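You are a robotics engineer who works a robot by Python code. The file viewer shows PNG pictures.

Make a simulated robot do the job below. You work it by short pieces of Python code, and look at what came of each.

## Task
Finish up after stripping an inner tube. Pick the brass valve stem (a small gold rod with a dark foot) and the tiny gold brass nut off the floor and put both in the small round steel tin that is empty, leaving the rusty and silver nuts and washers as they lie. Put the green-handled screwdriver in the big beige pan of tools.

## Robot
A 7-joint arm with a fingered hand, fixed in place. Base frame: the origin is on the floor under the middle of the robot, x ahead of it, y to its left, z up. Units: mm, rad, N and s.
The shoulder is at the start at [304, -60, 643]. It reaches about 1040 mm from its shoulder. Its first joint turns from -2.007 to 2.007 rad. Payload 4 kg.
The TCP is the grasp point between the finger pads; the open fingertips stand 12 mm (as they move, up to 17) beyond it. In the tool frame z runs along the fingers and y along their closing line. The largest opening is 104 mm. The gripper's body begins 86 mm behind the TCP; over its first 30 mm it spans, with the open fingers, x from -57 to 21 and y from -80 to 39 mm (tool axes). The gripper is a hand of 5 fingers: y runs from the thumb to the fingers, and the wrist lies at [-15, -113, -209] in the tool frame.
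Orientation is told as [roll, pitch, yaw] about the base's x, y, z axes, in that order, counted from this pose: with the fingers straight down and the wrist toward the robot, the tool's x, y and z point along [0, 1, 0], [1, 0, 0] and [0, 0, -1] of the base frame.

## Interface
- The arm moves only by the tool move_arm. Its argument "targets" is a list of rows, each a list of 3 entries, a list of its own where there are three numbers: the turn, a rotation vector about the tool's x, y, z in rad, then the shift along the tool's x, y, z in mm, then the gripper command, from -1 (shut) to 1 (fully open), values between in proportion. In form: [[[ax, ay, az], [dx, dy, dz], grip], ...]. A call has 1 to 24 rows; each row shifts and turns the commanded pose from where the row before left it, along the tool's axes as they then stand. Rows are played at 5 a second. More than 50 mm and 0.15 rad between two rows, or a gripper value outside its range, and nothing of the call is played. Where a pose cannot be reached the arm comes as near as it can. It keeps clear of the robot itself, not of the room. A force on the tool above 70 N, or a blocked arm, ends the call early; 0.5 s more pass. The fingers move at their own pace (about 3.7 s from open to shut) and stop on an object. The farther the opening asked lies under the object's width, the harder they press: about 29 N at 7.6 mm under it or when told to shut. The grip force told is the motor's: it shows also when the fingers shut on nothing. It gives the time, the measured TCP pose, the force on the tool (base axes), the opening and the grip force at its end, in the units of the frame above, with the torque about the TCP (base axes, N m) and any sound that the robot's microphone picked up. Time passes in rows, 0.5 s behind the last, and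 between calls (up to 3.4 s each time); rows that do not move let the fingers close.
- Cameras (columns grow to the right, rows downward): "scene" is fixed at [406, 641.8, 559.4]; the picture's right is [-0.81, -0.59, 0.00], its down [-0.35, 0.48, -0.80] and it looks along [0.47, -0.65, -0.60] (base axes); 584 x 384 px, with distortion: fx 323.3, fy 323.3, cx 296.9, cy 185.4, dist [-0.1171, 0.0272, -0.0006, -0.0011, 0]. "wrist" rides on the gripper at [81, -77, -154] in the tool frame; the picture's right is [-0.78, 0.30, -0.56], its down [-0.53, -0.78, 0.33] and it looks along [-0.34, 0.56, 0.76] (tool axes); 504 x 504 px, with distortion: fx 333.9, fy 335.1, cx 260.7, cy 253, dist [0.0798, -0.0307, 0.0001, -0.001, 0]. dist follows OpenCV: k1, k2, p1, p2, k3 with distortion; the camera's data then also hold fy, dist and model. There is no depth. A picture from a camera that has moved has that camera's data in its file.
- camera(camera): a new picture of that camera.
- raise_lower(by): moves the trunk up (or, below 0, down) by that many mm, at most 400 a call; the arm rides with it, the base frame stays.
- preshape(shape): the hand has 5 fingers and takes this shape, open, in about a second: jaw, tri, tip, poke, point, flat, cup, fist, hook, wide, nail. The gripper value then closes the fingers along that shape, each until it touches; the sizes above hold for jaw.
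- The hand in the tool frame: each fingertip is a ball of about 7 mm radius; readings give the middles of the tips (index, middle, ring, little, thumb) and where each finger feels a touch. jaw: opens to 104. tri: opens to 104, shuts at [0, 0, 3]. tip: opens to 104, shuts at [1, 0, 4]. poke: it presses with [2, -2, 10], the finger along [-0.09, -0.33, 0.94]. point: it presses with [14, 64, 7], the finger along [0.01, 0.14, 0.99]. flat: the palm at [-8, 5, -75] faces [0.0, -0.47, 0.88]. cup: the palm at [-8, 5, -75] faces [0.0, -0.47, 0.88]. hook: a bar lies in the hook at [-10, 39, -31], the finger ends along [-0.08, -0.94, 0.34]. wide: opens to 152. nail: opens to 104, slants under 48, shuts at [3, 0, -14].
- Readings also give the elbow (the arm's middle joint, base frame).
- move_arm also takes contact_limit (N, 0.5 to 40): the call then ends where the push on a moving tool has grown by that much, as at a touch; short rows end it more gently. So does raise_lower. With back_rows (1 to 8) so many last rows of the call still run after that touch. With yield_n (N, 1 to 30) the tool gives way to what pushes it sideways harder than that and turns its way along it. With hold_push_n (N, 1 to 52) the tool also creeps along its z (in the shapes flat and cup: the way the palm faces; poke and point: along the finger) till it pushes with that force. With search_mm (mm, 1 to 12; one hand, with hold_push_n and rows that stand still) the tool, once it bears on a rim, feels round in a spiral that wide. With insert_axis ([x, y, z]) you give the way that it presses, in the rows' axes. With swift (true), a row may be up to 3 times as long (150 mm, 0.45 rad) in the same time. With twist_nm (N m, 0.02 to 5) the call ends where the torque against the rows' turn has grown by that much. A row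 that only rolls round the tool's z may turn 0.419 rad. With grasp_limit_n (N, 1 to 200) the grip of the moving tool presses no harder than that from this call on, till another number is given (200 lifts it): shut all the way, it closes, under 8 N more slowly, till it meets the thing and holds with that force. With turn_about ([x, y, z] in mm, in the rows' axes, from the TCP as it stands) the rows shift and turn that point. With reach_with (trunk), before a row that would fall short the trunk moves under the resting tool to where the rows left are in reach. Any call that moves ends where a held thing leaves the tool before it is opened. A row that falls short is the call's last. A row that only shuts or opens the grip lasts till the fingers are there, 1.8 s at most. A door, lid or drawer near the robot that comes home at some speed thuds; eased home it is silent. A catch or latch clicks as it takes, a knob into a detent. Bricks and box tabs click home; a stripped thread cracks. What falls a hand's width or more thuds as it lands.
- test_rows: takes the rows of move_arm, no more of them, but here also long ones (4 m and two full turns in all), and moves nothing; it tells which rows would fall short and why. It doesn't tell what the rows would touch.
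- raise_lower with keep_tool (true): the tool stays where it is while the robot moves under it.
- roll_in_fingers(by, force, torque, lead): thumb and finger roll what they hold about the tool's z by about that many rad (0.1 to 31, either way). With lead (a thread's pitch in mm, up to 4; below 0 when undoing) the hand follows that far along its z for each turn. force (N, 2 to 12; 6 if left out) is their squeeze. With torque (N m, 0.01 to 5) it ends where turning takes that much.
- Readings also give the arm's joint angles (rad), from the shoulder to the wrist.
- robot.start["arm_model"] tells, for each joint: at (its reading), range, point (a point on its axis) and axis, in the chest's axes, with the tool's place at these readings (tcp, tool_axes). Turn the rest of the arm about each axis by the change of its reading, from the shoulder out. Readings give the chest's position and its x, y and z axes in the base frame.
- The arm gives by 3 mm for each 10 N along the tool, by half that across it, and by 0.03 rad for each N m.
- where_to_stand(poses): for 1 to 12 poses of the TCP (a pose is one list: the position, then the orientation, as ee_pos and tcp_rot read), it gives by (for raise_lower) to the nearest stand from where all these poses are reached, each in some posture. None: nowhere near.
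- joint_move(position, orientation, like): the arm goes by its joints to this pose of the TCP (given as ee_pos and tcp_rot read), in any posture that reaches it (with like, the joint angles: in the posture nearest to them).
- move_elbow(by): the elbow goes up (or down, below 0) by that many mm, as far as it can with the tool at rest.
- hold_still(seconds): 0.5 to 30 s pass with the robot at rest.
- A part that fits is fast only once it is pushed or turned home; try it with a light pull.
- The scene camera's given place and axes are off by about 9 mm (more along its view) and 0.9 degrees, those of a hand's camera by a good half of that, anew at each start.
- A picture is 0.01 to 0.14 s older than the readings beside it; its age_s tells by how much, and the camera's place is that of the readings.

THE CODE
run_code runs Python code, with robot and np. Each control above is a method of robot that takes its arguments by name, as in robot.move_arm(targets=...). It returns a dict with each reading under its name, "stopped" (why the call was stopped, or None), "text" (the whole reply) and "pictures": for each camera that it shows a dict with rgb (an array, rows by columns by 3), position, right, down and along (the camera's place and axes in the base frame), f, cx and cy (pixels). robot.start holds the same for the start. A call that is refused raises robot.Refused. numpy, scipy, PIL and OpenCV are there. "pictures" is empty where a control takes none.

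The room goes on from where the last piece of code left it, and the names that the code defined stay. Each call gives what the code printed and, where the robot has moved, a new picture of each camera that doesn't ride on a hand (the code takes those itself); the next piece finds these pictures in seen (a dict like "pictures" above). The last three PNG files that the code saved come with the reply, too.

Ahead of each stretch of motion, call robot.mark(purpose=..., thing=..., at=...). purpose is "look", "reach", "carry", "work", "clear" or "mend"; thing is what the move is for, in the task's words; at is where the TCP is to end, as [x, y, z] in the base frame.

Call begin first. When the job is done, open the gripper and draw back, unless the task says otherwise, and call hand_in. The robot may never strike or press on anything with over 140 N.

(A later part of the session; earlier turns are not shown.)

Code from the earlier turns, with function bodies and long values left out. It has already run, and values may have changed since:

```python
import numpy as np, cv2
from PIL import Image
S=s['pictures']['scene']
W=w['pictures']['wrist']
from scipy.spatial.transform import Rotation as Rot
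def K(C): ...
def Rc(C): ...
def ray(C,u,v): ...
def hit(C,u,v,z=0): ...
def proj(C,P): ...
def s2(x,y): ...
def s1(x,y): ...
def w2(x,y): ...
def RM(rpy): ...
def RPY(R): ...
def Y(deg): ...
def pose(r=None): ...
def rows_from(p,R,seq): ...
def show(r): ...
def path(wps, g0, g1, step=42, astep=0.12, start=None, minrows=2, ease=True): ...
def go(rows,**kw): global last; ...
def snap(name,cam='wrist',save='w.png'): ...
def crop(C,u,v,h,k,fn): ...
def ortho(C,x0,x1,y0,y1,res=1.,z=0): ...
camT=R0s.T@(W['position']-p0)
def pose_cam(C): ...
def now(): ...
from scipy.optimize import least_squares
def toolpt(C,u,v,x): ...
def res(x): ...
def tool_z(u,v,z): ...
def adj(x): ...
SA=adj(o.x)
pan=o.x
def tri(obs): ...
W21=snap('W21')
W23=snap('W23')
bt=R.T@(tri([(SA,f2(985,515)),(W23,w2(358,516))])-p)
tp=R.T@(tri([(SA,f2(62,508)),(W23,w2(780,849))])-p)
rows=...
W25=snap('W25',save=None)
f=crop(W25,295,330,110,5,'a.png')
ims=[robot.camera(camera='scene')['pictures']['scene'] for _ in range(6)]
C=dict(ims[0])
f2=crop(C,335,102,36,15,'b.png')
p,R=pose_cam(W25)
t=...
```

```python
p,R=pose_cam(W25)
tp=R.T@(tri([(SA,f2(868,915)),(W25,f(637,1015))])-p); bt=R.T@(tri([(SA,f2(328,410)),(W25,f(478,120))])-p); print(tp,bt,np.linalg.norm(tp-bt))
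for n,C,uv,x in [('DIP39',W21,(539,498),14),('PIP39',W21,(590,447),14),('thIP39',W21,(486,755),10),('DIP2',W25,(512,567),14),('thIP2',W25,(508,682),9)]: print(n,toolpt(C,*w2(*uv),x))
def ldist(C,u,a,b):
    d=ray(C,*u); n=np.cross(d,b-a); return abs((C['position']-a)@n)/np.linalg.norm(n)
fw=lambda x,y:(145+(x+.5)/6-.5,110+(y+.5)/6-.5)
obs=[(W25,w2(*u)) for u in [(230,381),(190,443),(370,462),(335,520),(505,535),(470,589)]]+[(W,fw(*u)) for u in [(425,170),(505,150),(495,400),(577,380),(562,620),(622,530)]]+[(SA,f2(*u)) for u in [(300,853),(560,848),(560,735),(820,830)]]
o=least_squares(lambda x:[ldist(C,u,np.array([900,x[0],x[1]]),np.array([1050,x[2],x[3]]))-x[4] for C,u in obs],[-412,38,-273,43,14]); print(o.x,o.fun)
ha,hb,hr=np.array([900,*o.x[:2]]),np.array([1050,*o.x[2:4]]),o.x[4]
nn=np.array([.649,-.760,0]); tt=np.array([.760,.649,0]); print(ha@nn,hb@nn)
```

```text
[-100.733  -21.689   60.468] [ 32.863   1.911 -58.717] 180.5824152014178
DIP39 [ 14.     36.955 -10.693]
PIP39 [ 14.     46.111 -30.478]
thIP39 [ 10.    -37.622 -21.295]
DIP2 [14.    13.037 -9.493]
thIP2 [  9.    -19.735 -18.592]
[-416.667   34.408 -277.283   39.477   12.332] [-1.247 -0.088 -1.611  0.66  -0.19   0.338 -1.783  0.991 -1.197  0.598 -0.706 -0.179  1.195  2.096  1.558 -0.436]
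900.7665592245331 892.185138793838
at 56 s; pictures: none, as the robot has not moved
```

```python
def hand(op):
    k=(op-2.4)/(39-2.4); L=lambda a,b:np.array(a)*(1-k)+np.array(b)*k
    pts={}
    for n,x,dz in (('i',6,0),('m',-11,0),('r',-27,-4),('l',-42,-16)):
        t=L([x,6,4.3+dz],[x,27,4+dz]); d=L([x,15,-10+dz],[x,37,-10.7+dz]); P=L([x,27,-31+dz],[x,48,-30+dz])
        pts[n+'t']=t; pts[n+'td']=(t+d)/2; pts[n+'d']=d; pts[n+'p']=P
    pts['tt']=L([0,-10,3.5],[0,-27.7,2.6]); pts['ti']=L([0,-20,-18.6],[0,-37.6,-21])
    return pts
def segd(q,a,b):
    s=np.clip((q-a)@(b-a)/((b-a)@(b-a)),0,1); return np.linalg.norm(q-a-s*(b-a))
la,lb=np.array([833.8,-383.8,26]),np.array([987.3,-252.9,28])
def orient(th,roll):
    Q=Y(-49.5)
    Q=Rot.from_rotvec(-nn*np.radians(th)).as_matrix()@Q
    Q=Rot.from_rotvec(-tt*np.radians(roll)).as_matrix()@Q
    a=Q@(bt-tp); h=np.arctan2(a[1],a[0])
    return Rot.from_rotvec([0,0,np.radians(39.5)-h]).as_matrix()@Q
for th,roll in ((22,0),(24,10),(26,10)):
    Q=orient(th,roll); P=nn*855+tt*512+[0,0,41]
    print(th,roll,P,RPY(Q))
    for n,v in (('tip',tp),('butt',bt),('hc',bt+(tp-bt)*.3),('cam',camT),('wrist',np.array([-15,-113,-209]))):
        q=P+Q@v; print('  ',n,q,round(q@nn),round(q@tt),round(np.linalg.norm(q[:2]-pan[:2])))
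    for op,sh in ((2.4,0),(32,-8)):
        H={k:P+nn*sh+Q@v for k,v in hand(op).items()}
        print('  op',op,'hammer',min((round(segd(q,ha,hb)-13-8,1),k) for k,q in H.items()),'low',min((round(q[2]-8,1),k) for k,q in H.items()),'thumb',H['tt']@nn,H['tt'][2]-8,'idx',H['it']@nn)
    print(robot.test_rows(targets=path([(P,Q)],-1,-1,step=10,astep=.06,start=now()))['text'])
```

```text
22 0 [ 944.015 -317.512   41.   ] [-0.384  0.    -0.742]
   tip [ 849.592 -388.373   22.644] 847 394 118
   butt [ 980.881 -280.146   83.143] 850 564 82
   hc [ 941.494 -312.614   64.993] 849 513 53
   cam [ 976.989 -168.299  152.723] 762 633 193
   wrist [ 904.231 -193.72   240.419] 734 561 177
  op 2.4 hammer (np.float64(9.5), 'id') low (np.float64(26.8), 'it') thumb 844.2138786674172 29.754843319620612 idx 859.4466313407836
  op 32 hammer (np.float64(0.9), 'id') low (np.float64(27.0), 'it') thumb 821.9901970102303 30.430187492635874 idx 868.2929042301922
every row is in reach
fingertips at the last pose, as now bent (base frame): [[949.0, -321.0, 33.0], [938.0, -333.0, 40.0], [933.0, -346.0, 51.0], [921.0, -348.0, 66.0], [932.0, -315.0, 37.0]]
24 10 [ 944.015 -317.512   41.   ] [-0.419 -0.174 -0.801]
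   tip [ 847.153 -385.138   23.157] 843 394 119
   butt [ 979.151 -276.327   81.008] 845 565 86
   hc [ 939.551 -308.97    63.653] 845 514 57
   cam [ 976.285 -155.326  133.13 ] 752 641 206
   wrist [ 893.901 -163.467  215.453] 704 573 209
  op 2.4 hammer (np.float64(11.1), 'id') low (np.float64(27.8), 'it') thumb 844.7953433663159 28.11561416679571 idx 860.7348151376475
  op 32 hammer (np.float64(4.2), 'itd') low (np.float64(26.3), 'tt') thumb 822.610139583204 26.286725121959826 idx 869.3823906587323
every row is in reach
fingertips at the last pose, as now bent (base frame): [[950.0, -322.0, 34.0], [937.0, -332.0, 42.0], [930.0, -343.0, 54.0], [917.0, -343.0, 68.0], [933.0, -315.0, 35.0]]
26 10 [ 944.015 -317.512   41.   ] [-0.454 -0.174 -0.796]
   tip [ 846.701 -385.429   27.171] 842 393 120
   butt [ 980.15  -275.422   79.132] 845 566 87
   hc [ 940.115 -308.424   63.544] 845 514 57
   cam [ 978.643 -153.204  128.393] 752 644 208
   wrist [ 898.305 -159.271  212.888] 704 579 212
  op 2.4 hammer (np.float64(10.9), 'id') low (np.float64(27.6), 'it') thumb 844.8044019042883 28.166425670989497 idx 860.7504563252241
  op 32 hammer (np.float64(4.1), 'itd') low (np.float64(26.3), 'tt') thumb 822.6227630391936 26.327009093433922 idx 869.3919897050307
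every row is in reach
fingertips at the last pose, as now bent (base frame): [[950.0, -322.0, 34.0], [937.0, -332.0, 42.0], [931.0, -343.0, 54.0], [917.0, -342.0, 69.0], [933.0, -315.0, 35.0]]
at 56 s; pictures: scene
```

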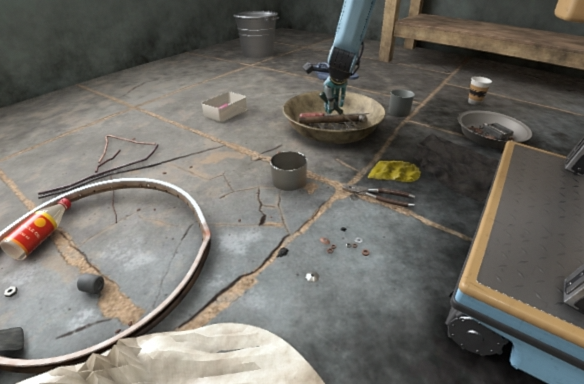

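```python
Q=orient(24,4); P=nn*858+tt*521+[0,0,41]
robot.mark(purpose='carry',thing='green-handled screwdriver',at=P.tolist())
st=now()
rows=path([(P+[0,0,32],orient(15,2.5)),(P,Q)],-1,-1,step=8,astep=.07,start=st); print(len(rows))
q,M=st
for rw in rows:
    q=q+M@np.array(rw[1]); M=M@Rot.from_rotvec(rw[0]).as_matrix(); t=q+M@tp; print(round(t@nn),round(t[2]),end=' | ')
go(rows,contact_limit=3); W26=snap('W26')
C=snap('S5','scene',None); crop(C,330,108,45,12,'b.png')
```

```text
9
826 37 | 832 38 | 839 39 | 845 39 | 849 39 | 849 35 | 848 31 | 848 27 | 848 25 | time_s: 59.5
ee_pos: [949.8, -317.4, 39.0]
tcp_rot: [-0.42, -0.067, -0.765]
contact_force: [-0.2, -0.3, -1.2]
moment: [-0.02, 0.04, 0.04]
opening: 3.6
grasp_force: 11.7
shape: jaw
fingertips: [[5.8, 4.6, 4.1], [-10.5, 4.4, 1.7], [-26.7, 11.1, -1.9], [-41.0, 4.3, -12.5], [-0.1, -7.7, 2.0]]
touch: [[7.9, 12.3, -23.9], [-13.5, 3.7, -3.8], [-25.4, 6.2, -2.9], -, [-1.1, -11.1, -18.0]]
joint angles: [0.11, 1.705, -0.155, 0.988, 1.684, -0.585, -1.243]
elbow: [714.3, -110.4, 548.0]
joints allow a turn about the tool's z of: [0.524, -1.745]
trunk travel left (down, up): [-179.0, 731.0]
chest position: [303.6, 0.1, 643.3]
chest axes: [[1.0, 0.0, -0.0016], [0.0, 1.0, 0.0005], [0.0016, -0.0005, 1.0]]
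at 60 s; pictures: scene, w.png, b.png
```

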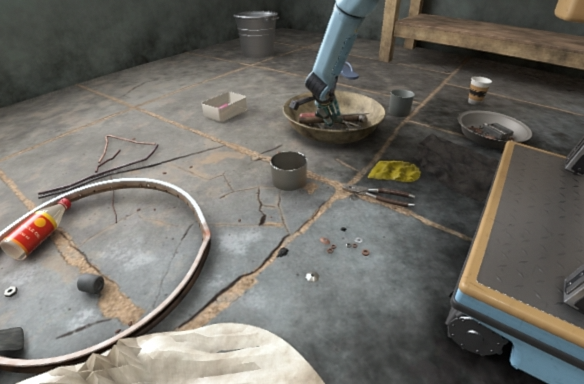

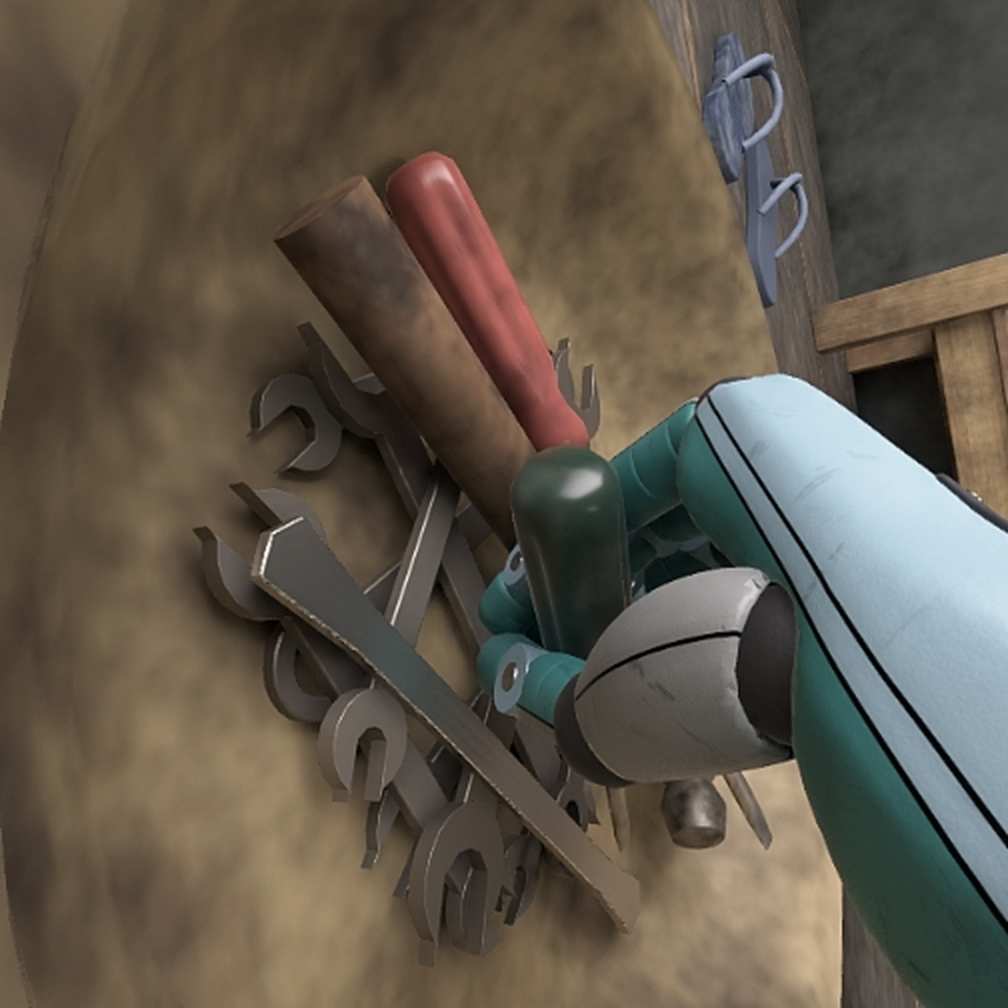

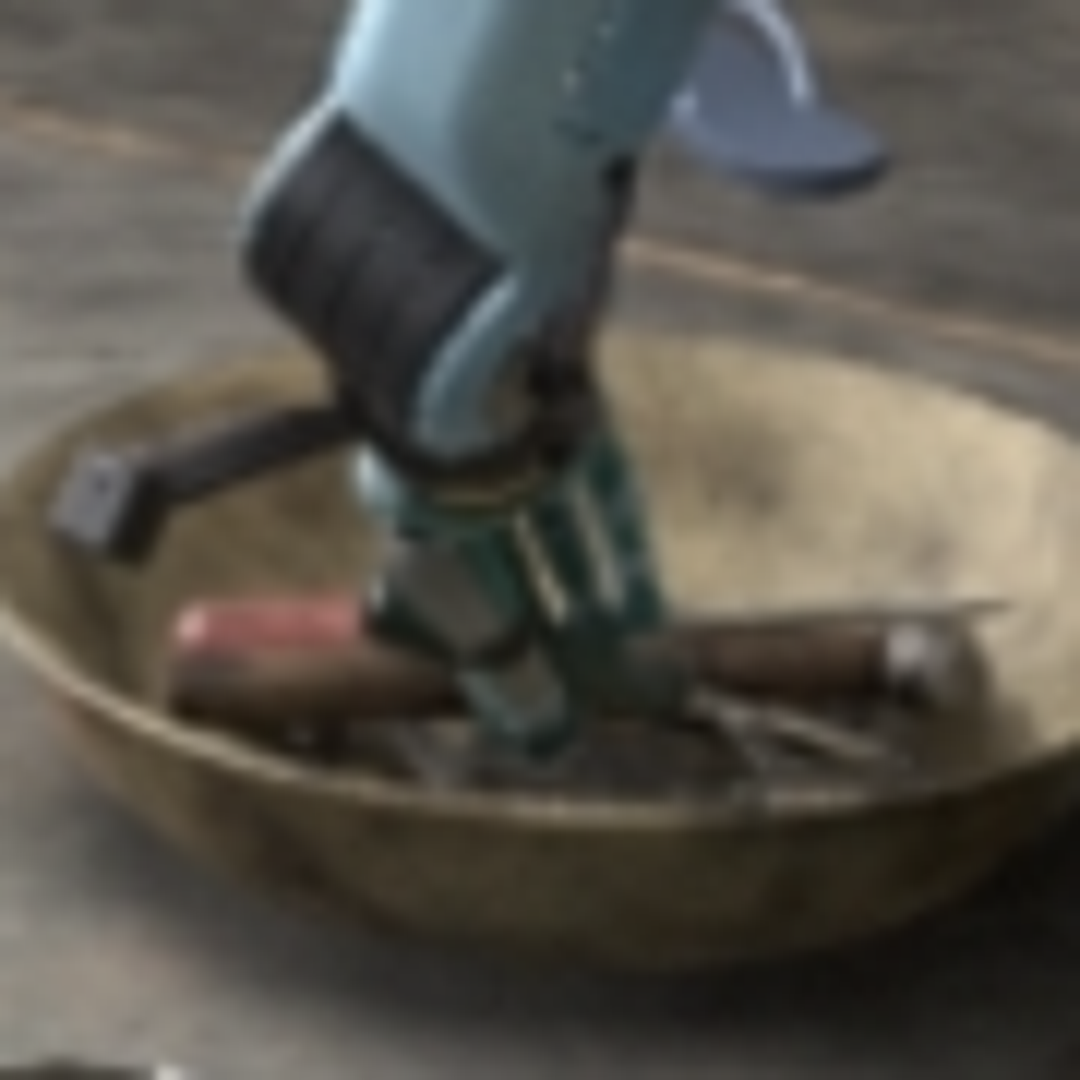

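```python
p,R=now()
robot.mark(purpose='clear',thing='green-handled screwdriver',at=[900,-280,200])
seq=[(p-nn*s+[0,0,dz],R,op/52-1) for s,dz,op in [(1,0,13),(2,0,17),(3.5,.5,21),(4.5,1,25),(5.5,1,29),(6,1.5,32)]]
go(rows_from(p,R,seq)); W27=snap('W27')
```

```text
time_s: 61.7
ee_pos: [946.6, -312.3, 42.3]
tcp_rot: [-0.42, -0.067, -0.765]
contact_force: [-0.1, 0.5, 0.5]
moment: [-0.01, -0.01, -0.01]
opening: 35.4
grasp_force: 0.1
shape: jaw
fingertips: [[6.1, 23.6, 3.7], [-10.2, 22.9, 3.7], [-27.0, 23.8, 0.4], [-42.7, 24.8, -12.5], [1.1, -23.7, 2.2]]
joint angles: [0.094, 1.691, -0.164, 1.025, 1.669, -0.581, -1.206]
elbow: [718.5, -108.9, 550.6]
joints allow a turn about the tool's z of: [0.698, -1.745]
trunk travel left (down, up): [-179.0, 731.0]
chest position: [303.6, 0.1, 643.3]
chest axes: [[1.0, 0.0, -0.0016], [0.0, 1.0, 0.0004], [0.0016, -0.0004, 1.0]]
at 62 s; pictures: scene, w.png
```

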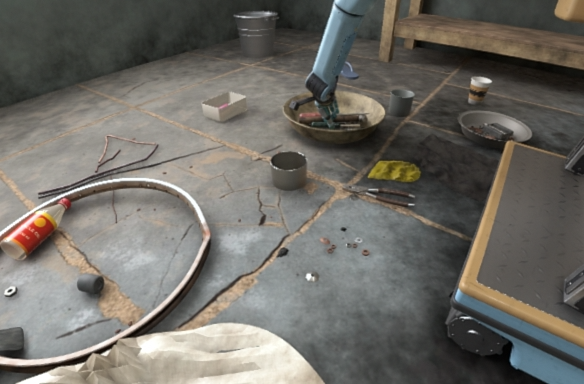

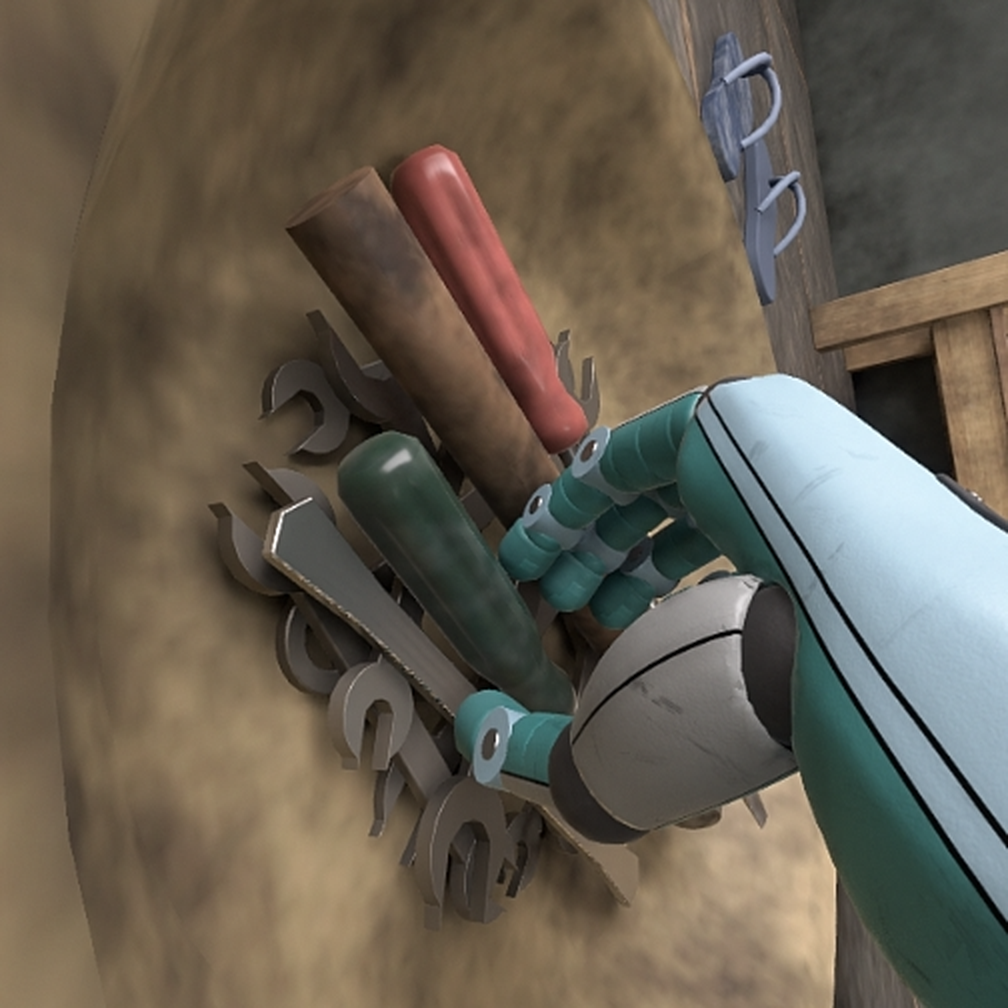

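```python
p,R=now(); g=32/52-1
robot.mark(purpose='clear',thing='green-handled screwdriver',at=[880,-280,230])
rows=rows_from(p,R,[(p+[0,0,10]+nn*.5,R,g),(p+[0,0,32],R,g)])
rows+=path([(p+[-8,4,90],orient(18,3)),([880,-280,230],Y(-45))],g,1,step=28,astep=.08,start=(p+[0,0,32],R)); print(len(rows))
t=robot.test_rows(targets=rows); print(t['text'])
if 'every row is in reach' in t['text']:
    go(rows); W28=snap('W28'); C=snap('S6','scene','s.png')
    dd=np.abs(cv2.GaussianBlur(C['rgb'],(3,3),0).astype(int)-cv2.GaussianBlur(S['rgb'],(3,3),0)).max(2)
    Image.fromarray(np.clip(dd*4,0,255).astype('u1')).resize((1168,768)).save('d.png')
```

```text
10
every row is in reach
fingertips at the last pose, as now bent (base frame): [[901.0, -293.0, 226.0], [888.0, -304.0, 225.0], [878.0, -316.0, 229.0], [868.0, -327.0, 241.0], [863.0, -263.0, 227.0]]
time_s: 64.3
ee_pos: [880.1, -279.8, 227.7]
tcp_rot: [-0.002, -0.001, -0.787]
contact_force: [0.2, -0.4, 0.2]
moment: [-0.04, 0.03, 0.0]
opening: 98.1
grasp_force: 0.1
shape: jaw
fingertips: [[6.4, 57.5, 2.2], [-10.6, 59.3, 4.4], [-28.4, 59.1, 0.1], [-41.4, 53.1, -16.9], [-1.0, -59.9, 1.9]]
joint angles: [0.321, 1.1, 0.026, 1.847, 0.672, -0.496, -0.234]
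elbow: [679.5, -183.9, 802.1]
joints allow a turn about the tool's z of: [5.585, -4.014]
trunk travel left (down, up): [-179.0, 731.0]
chest position: [305.1, 1.4, 642.6]
chest axes: [[1.0, 0.0, -0.0015], [0.0, 1.0, 0.0006], [0.0015, -0.0006, 1.0]]
at 64 s; pictures: scene, w.png, s.png, d.png
```

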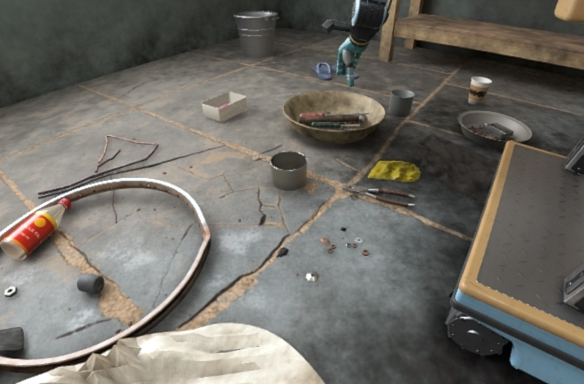

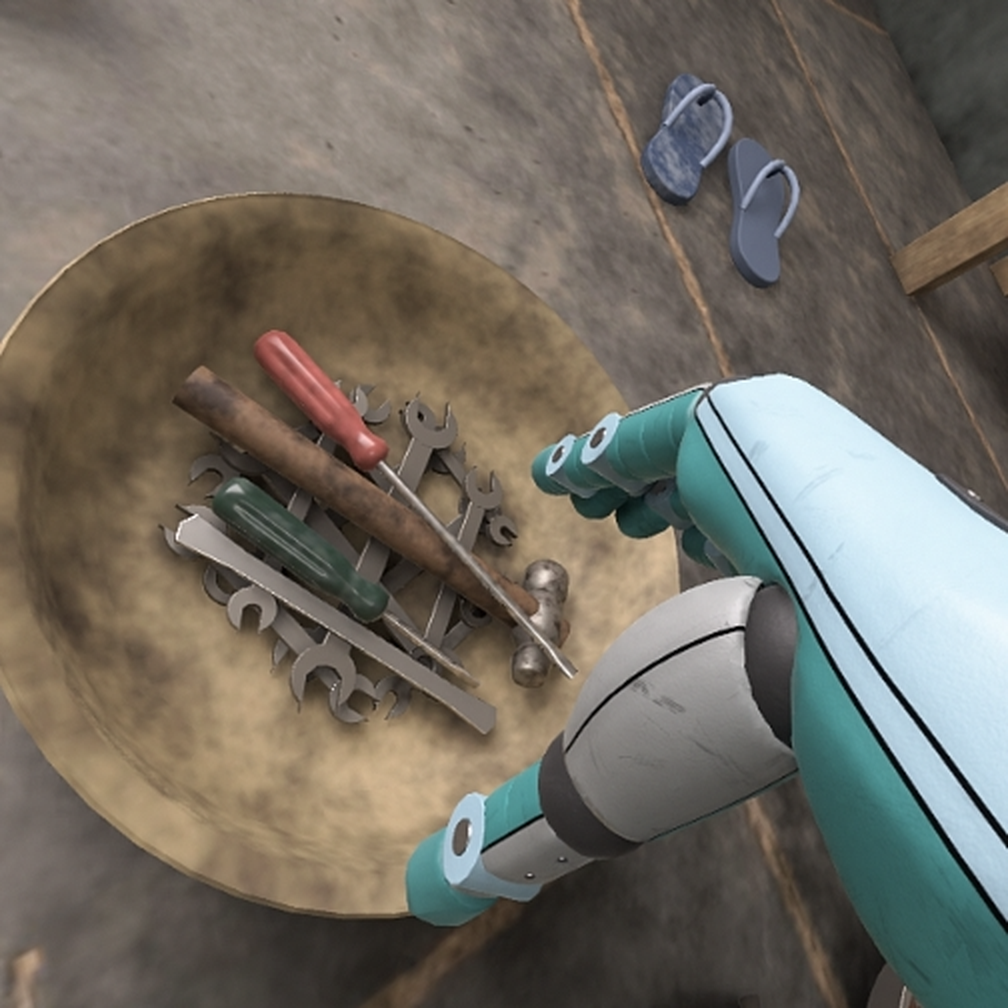

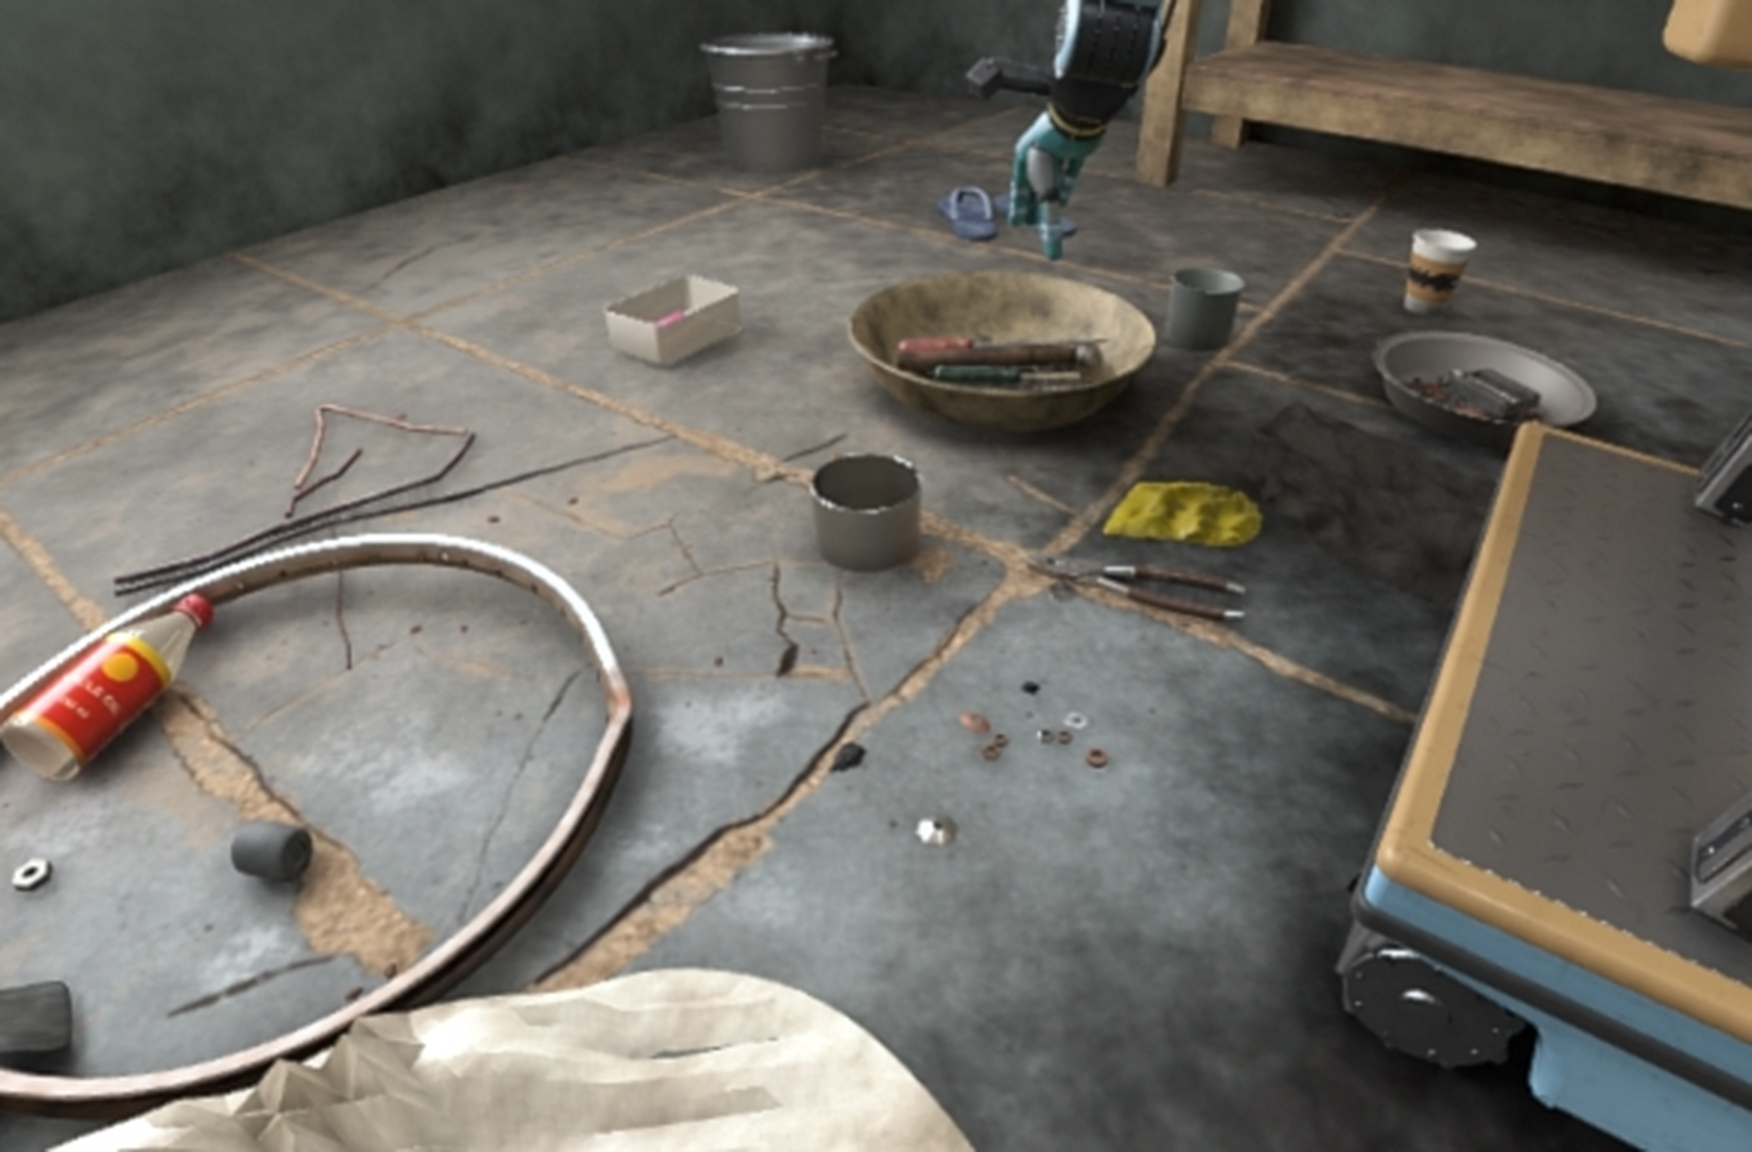

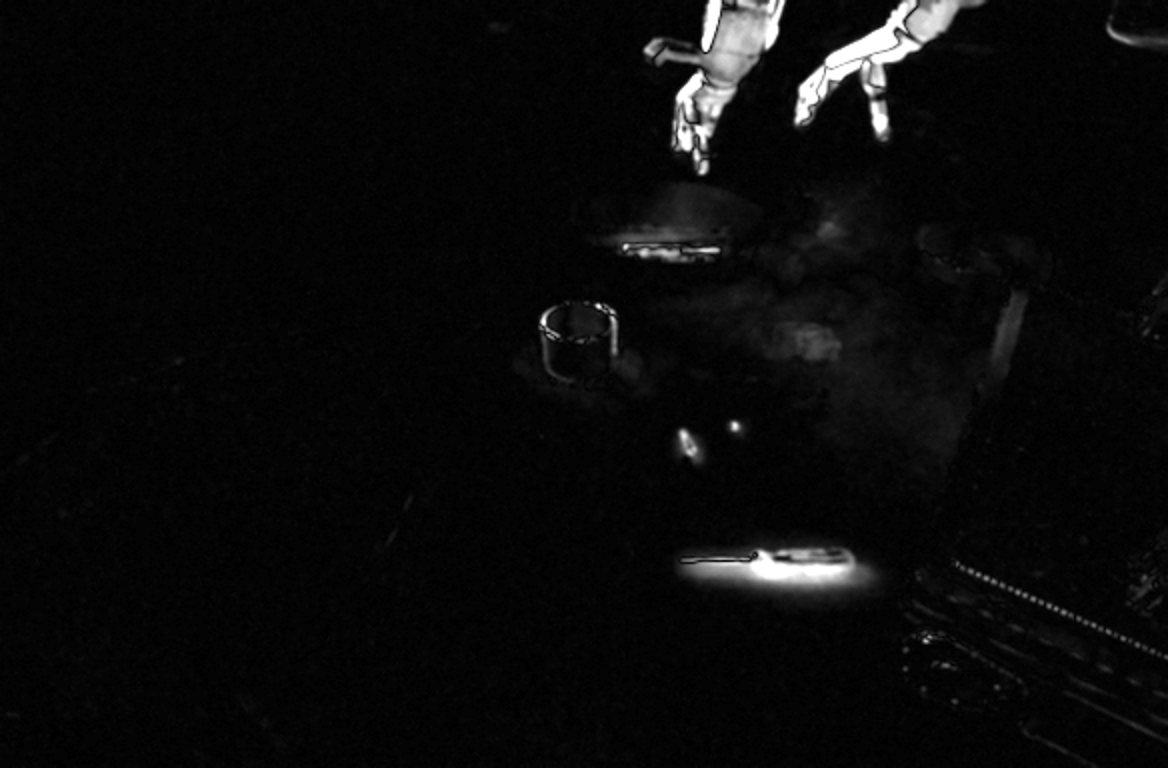

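Request:
hand_in()

```text
Handed in.
```

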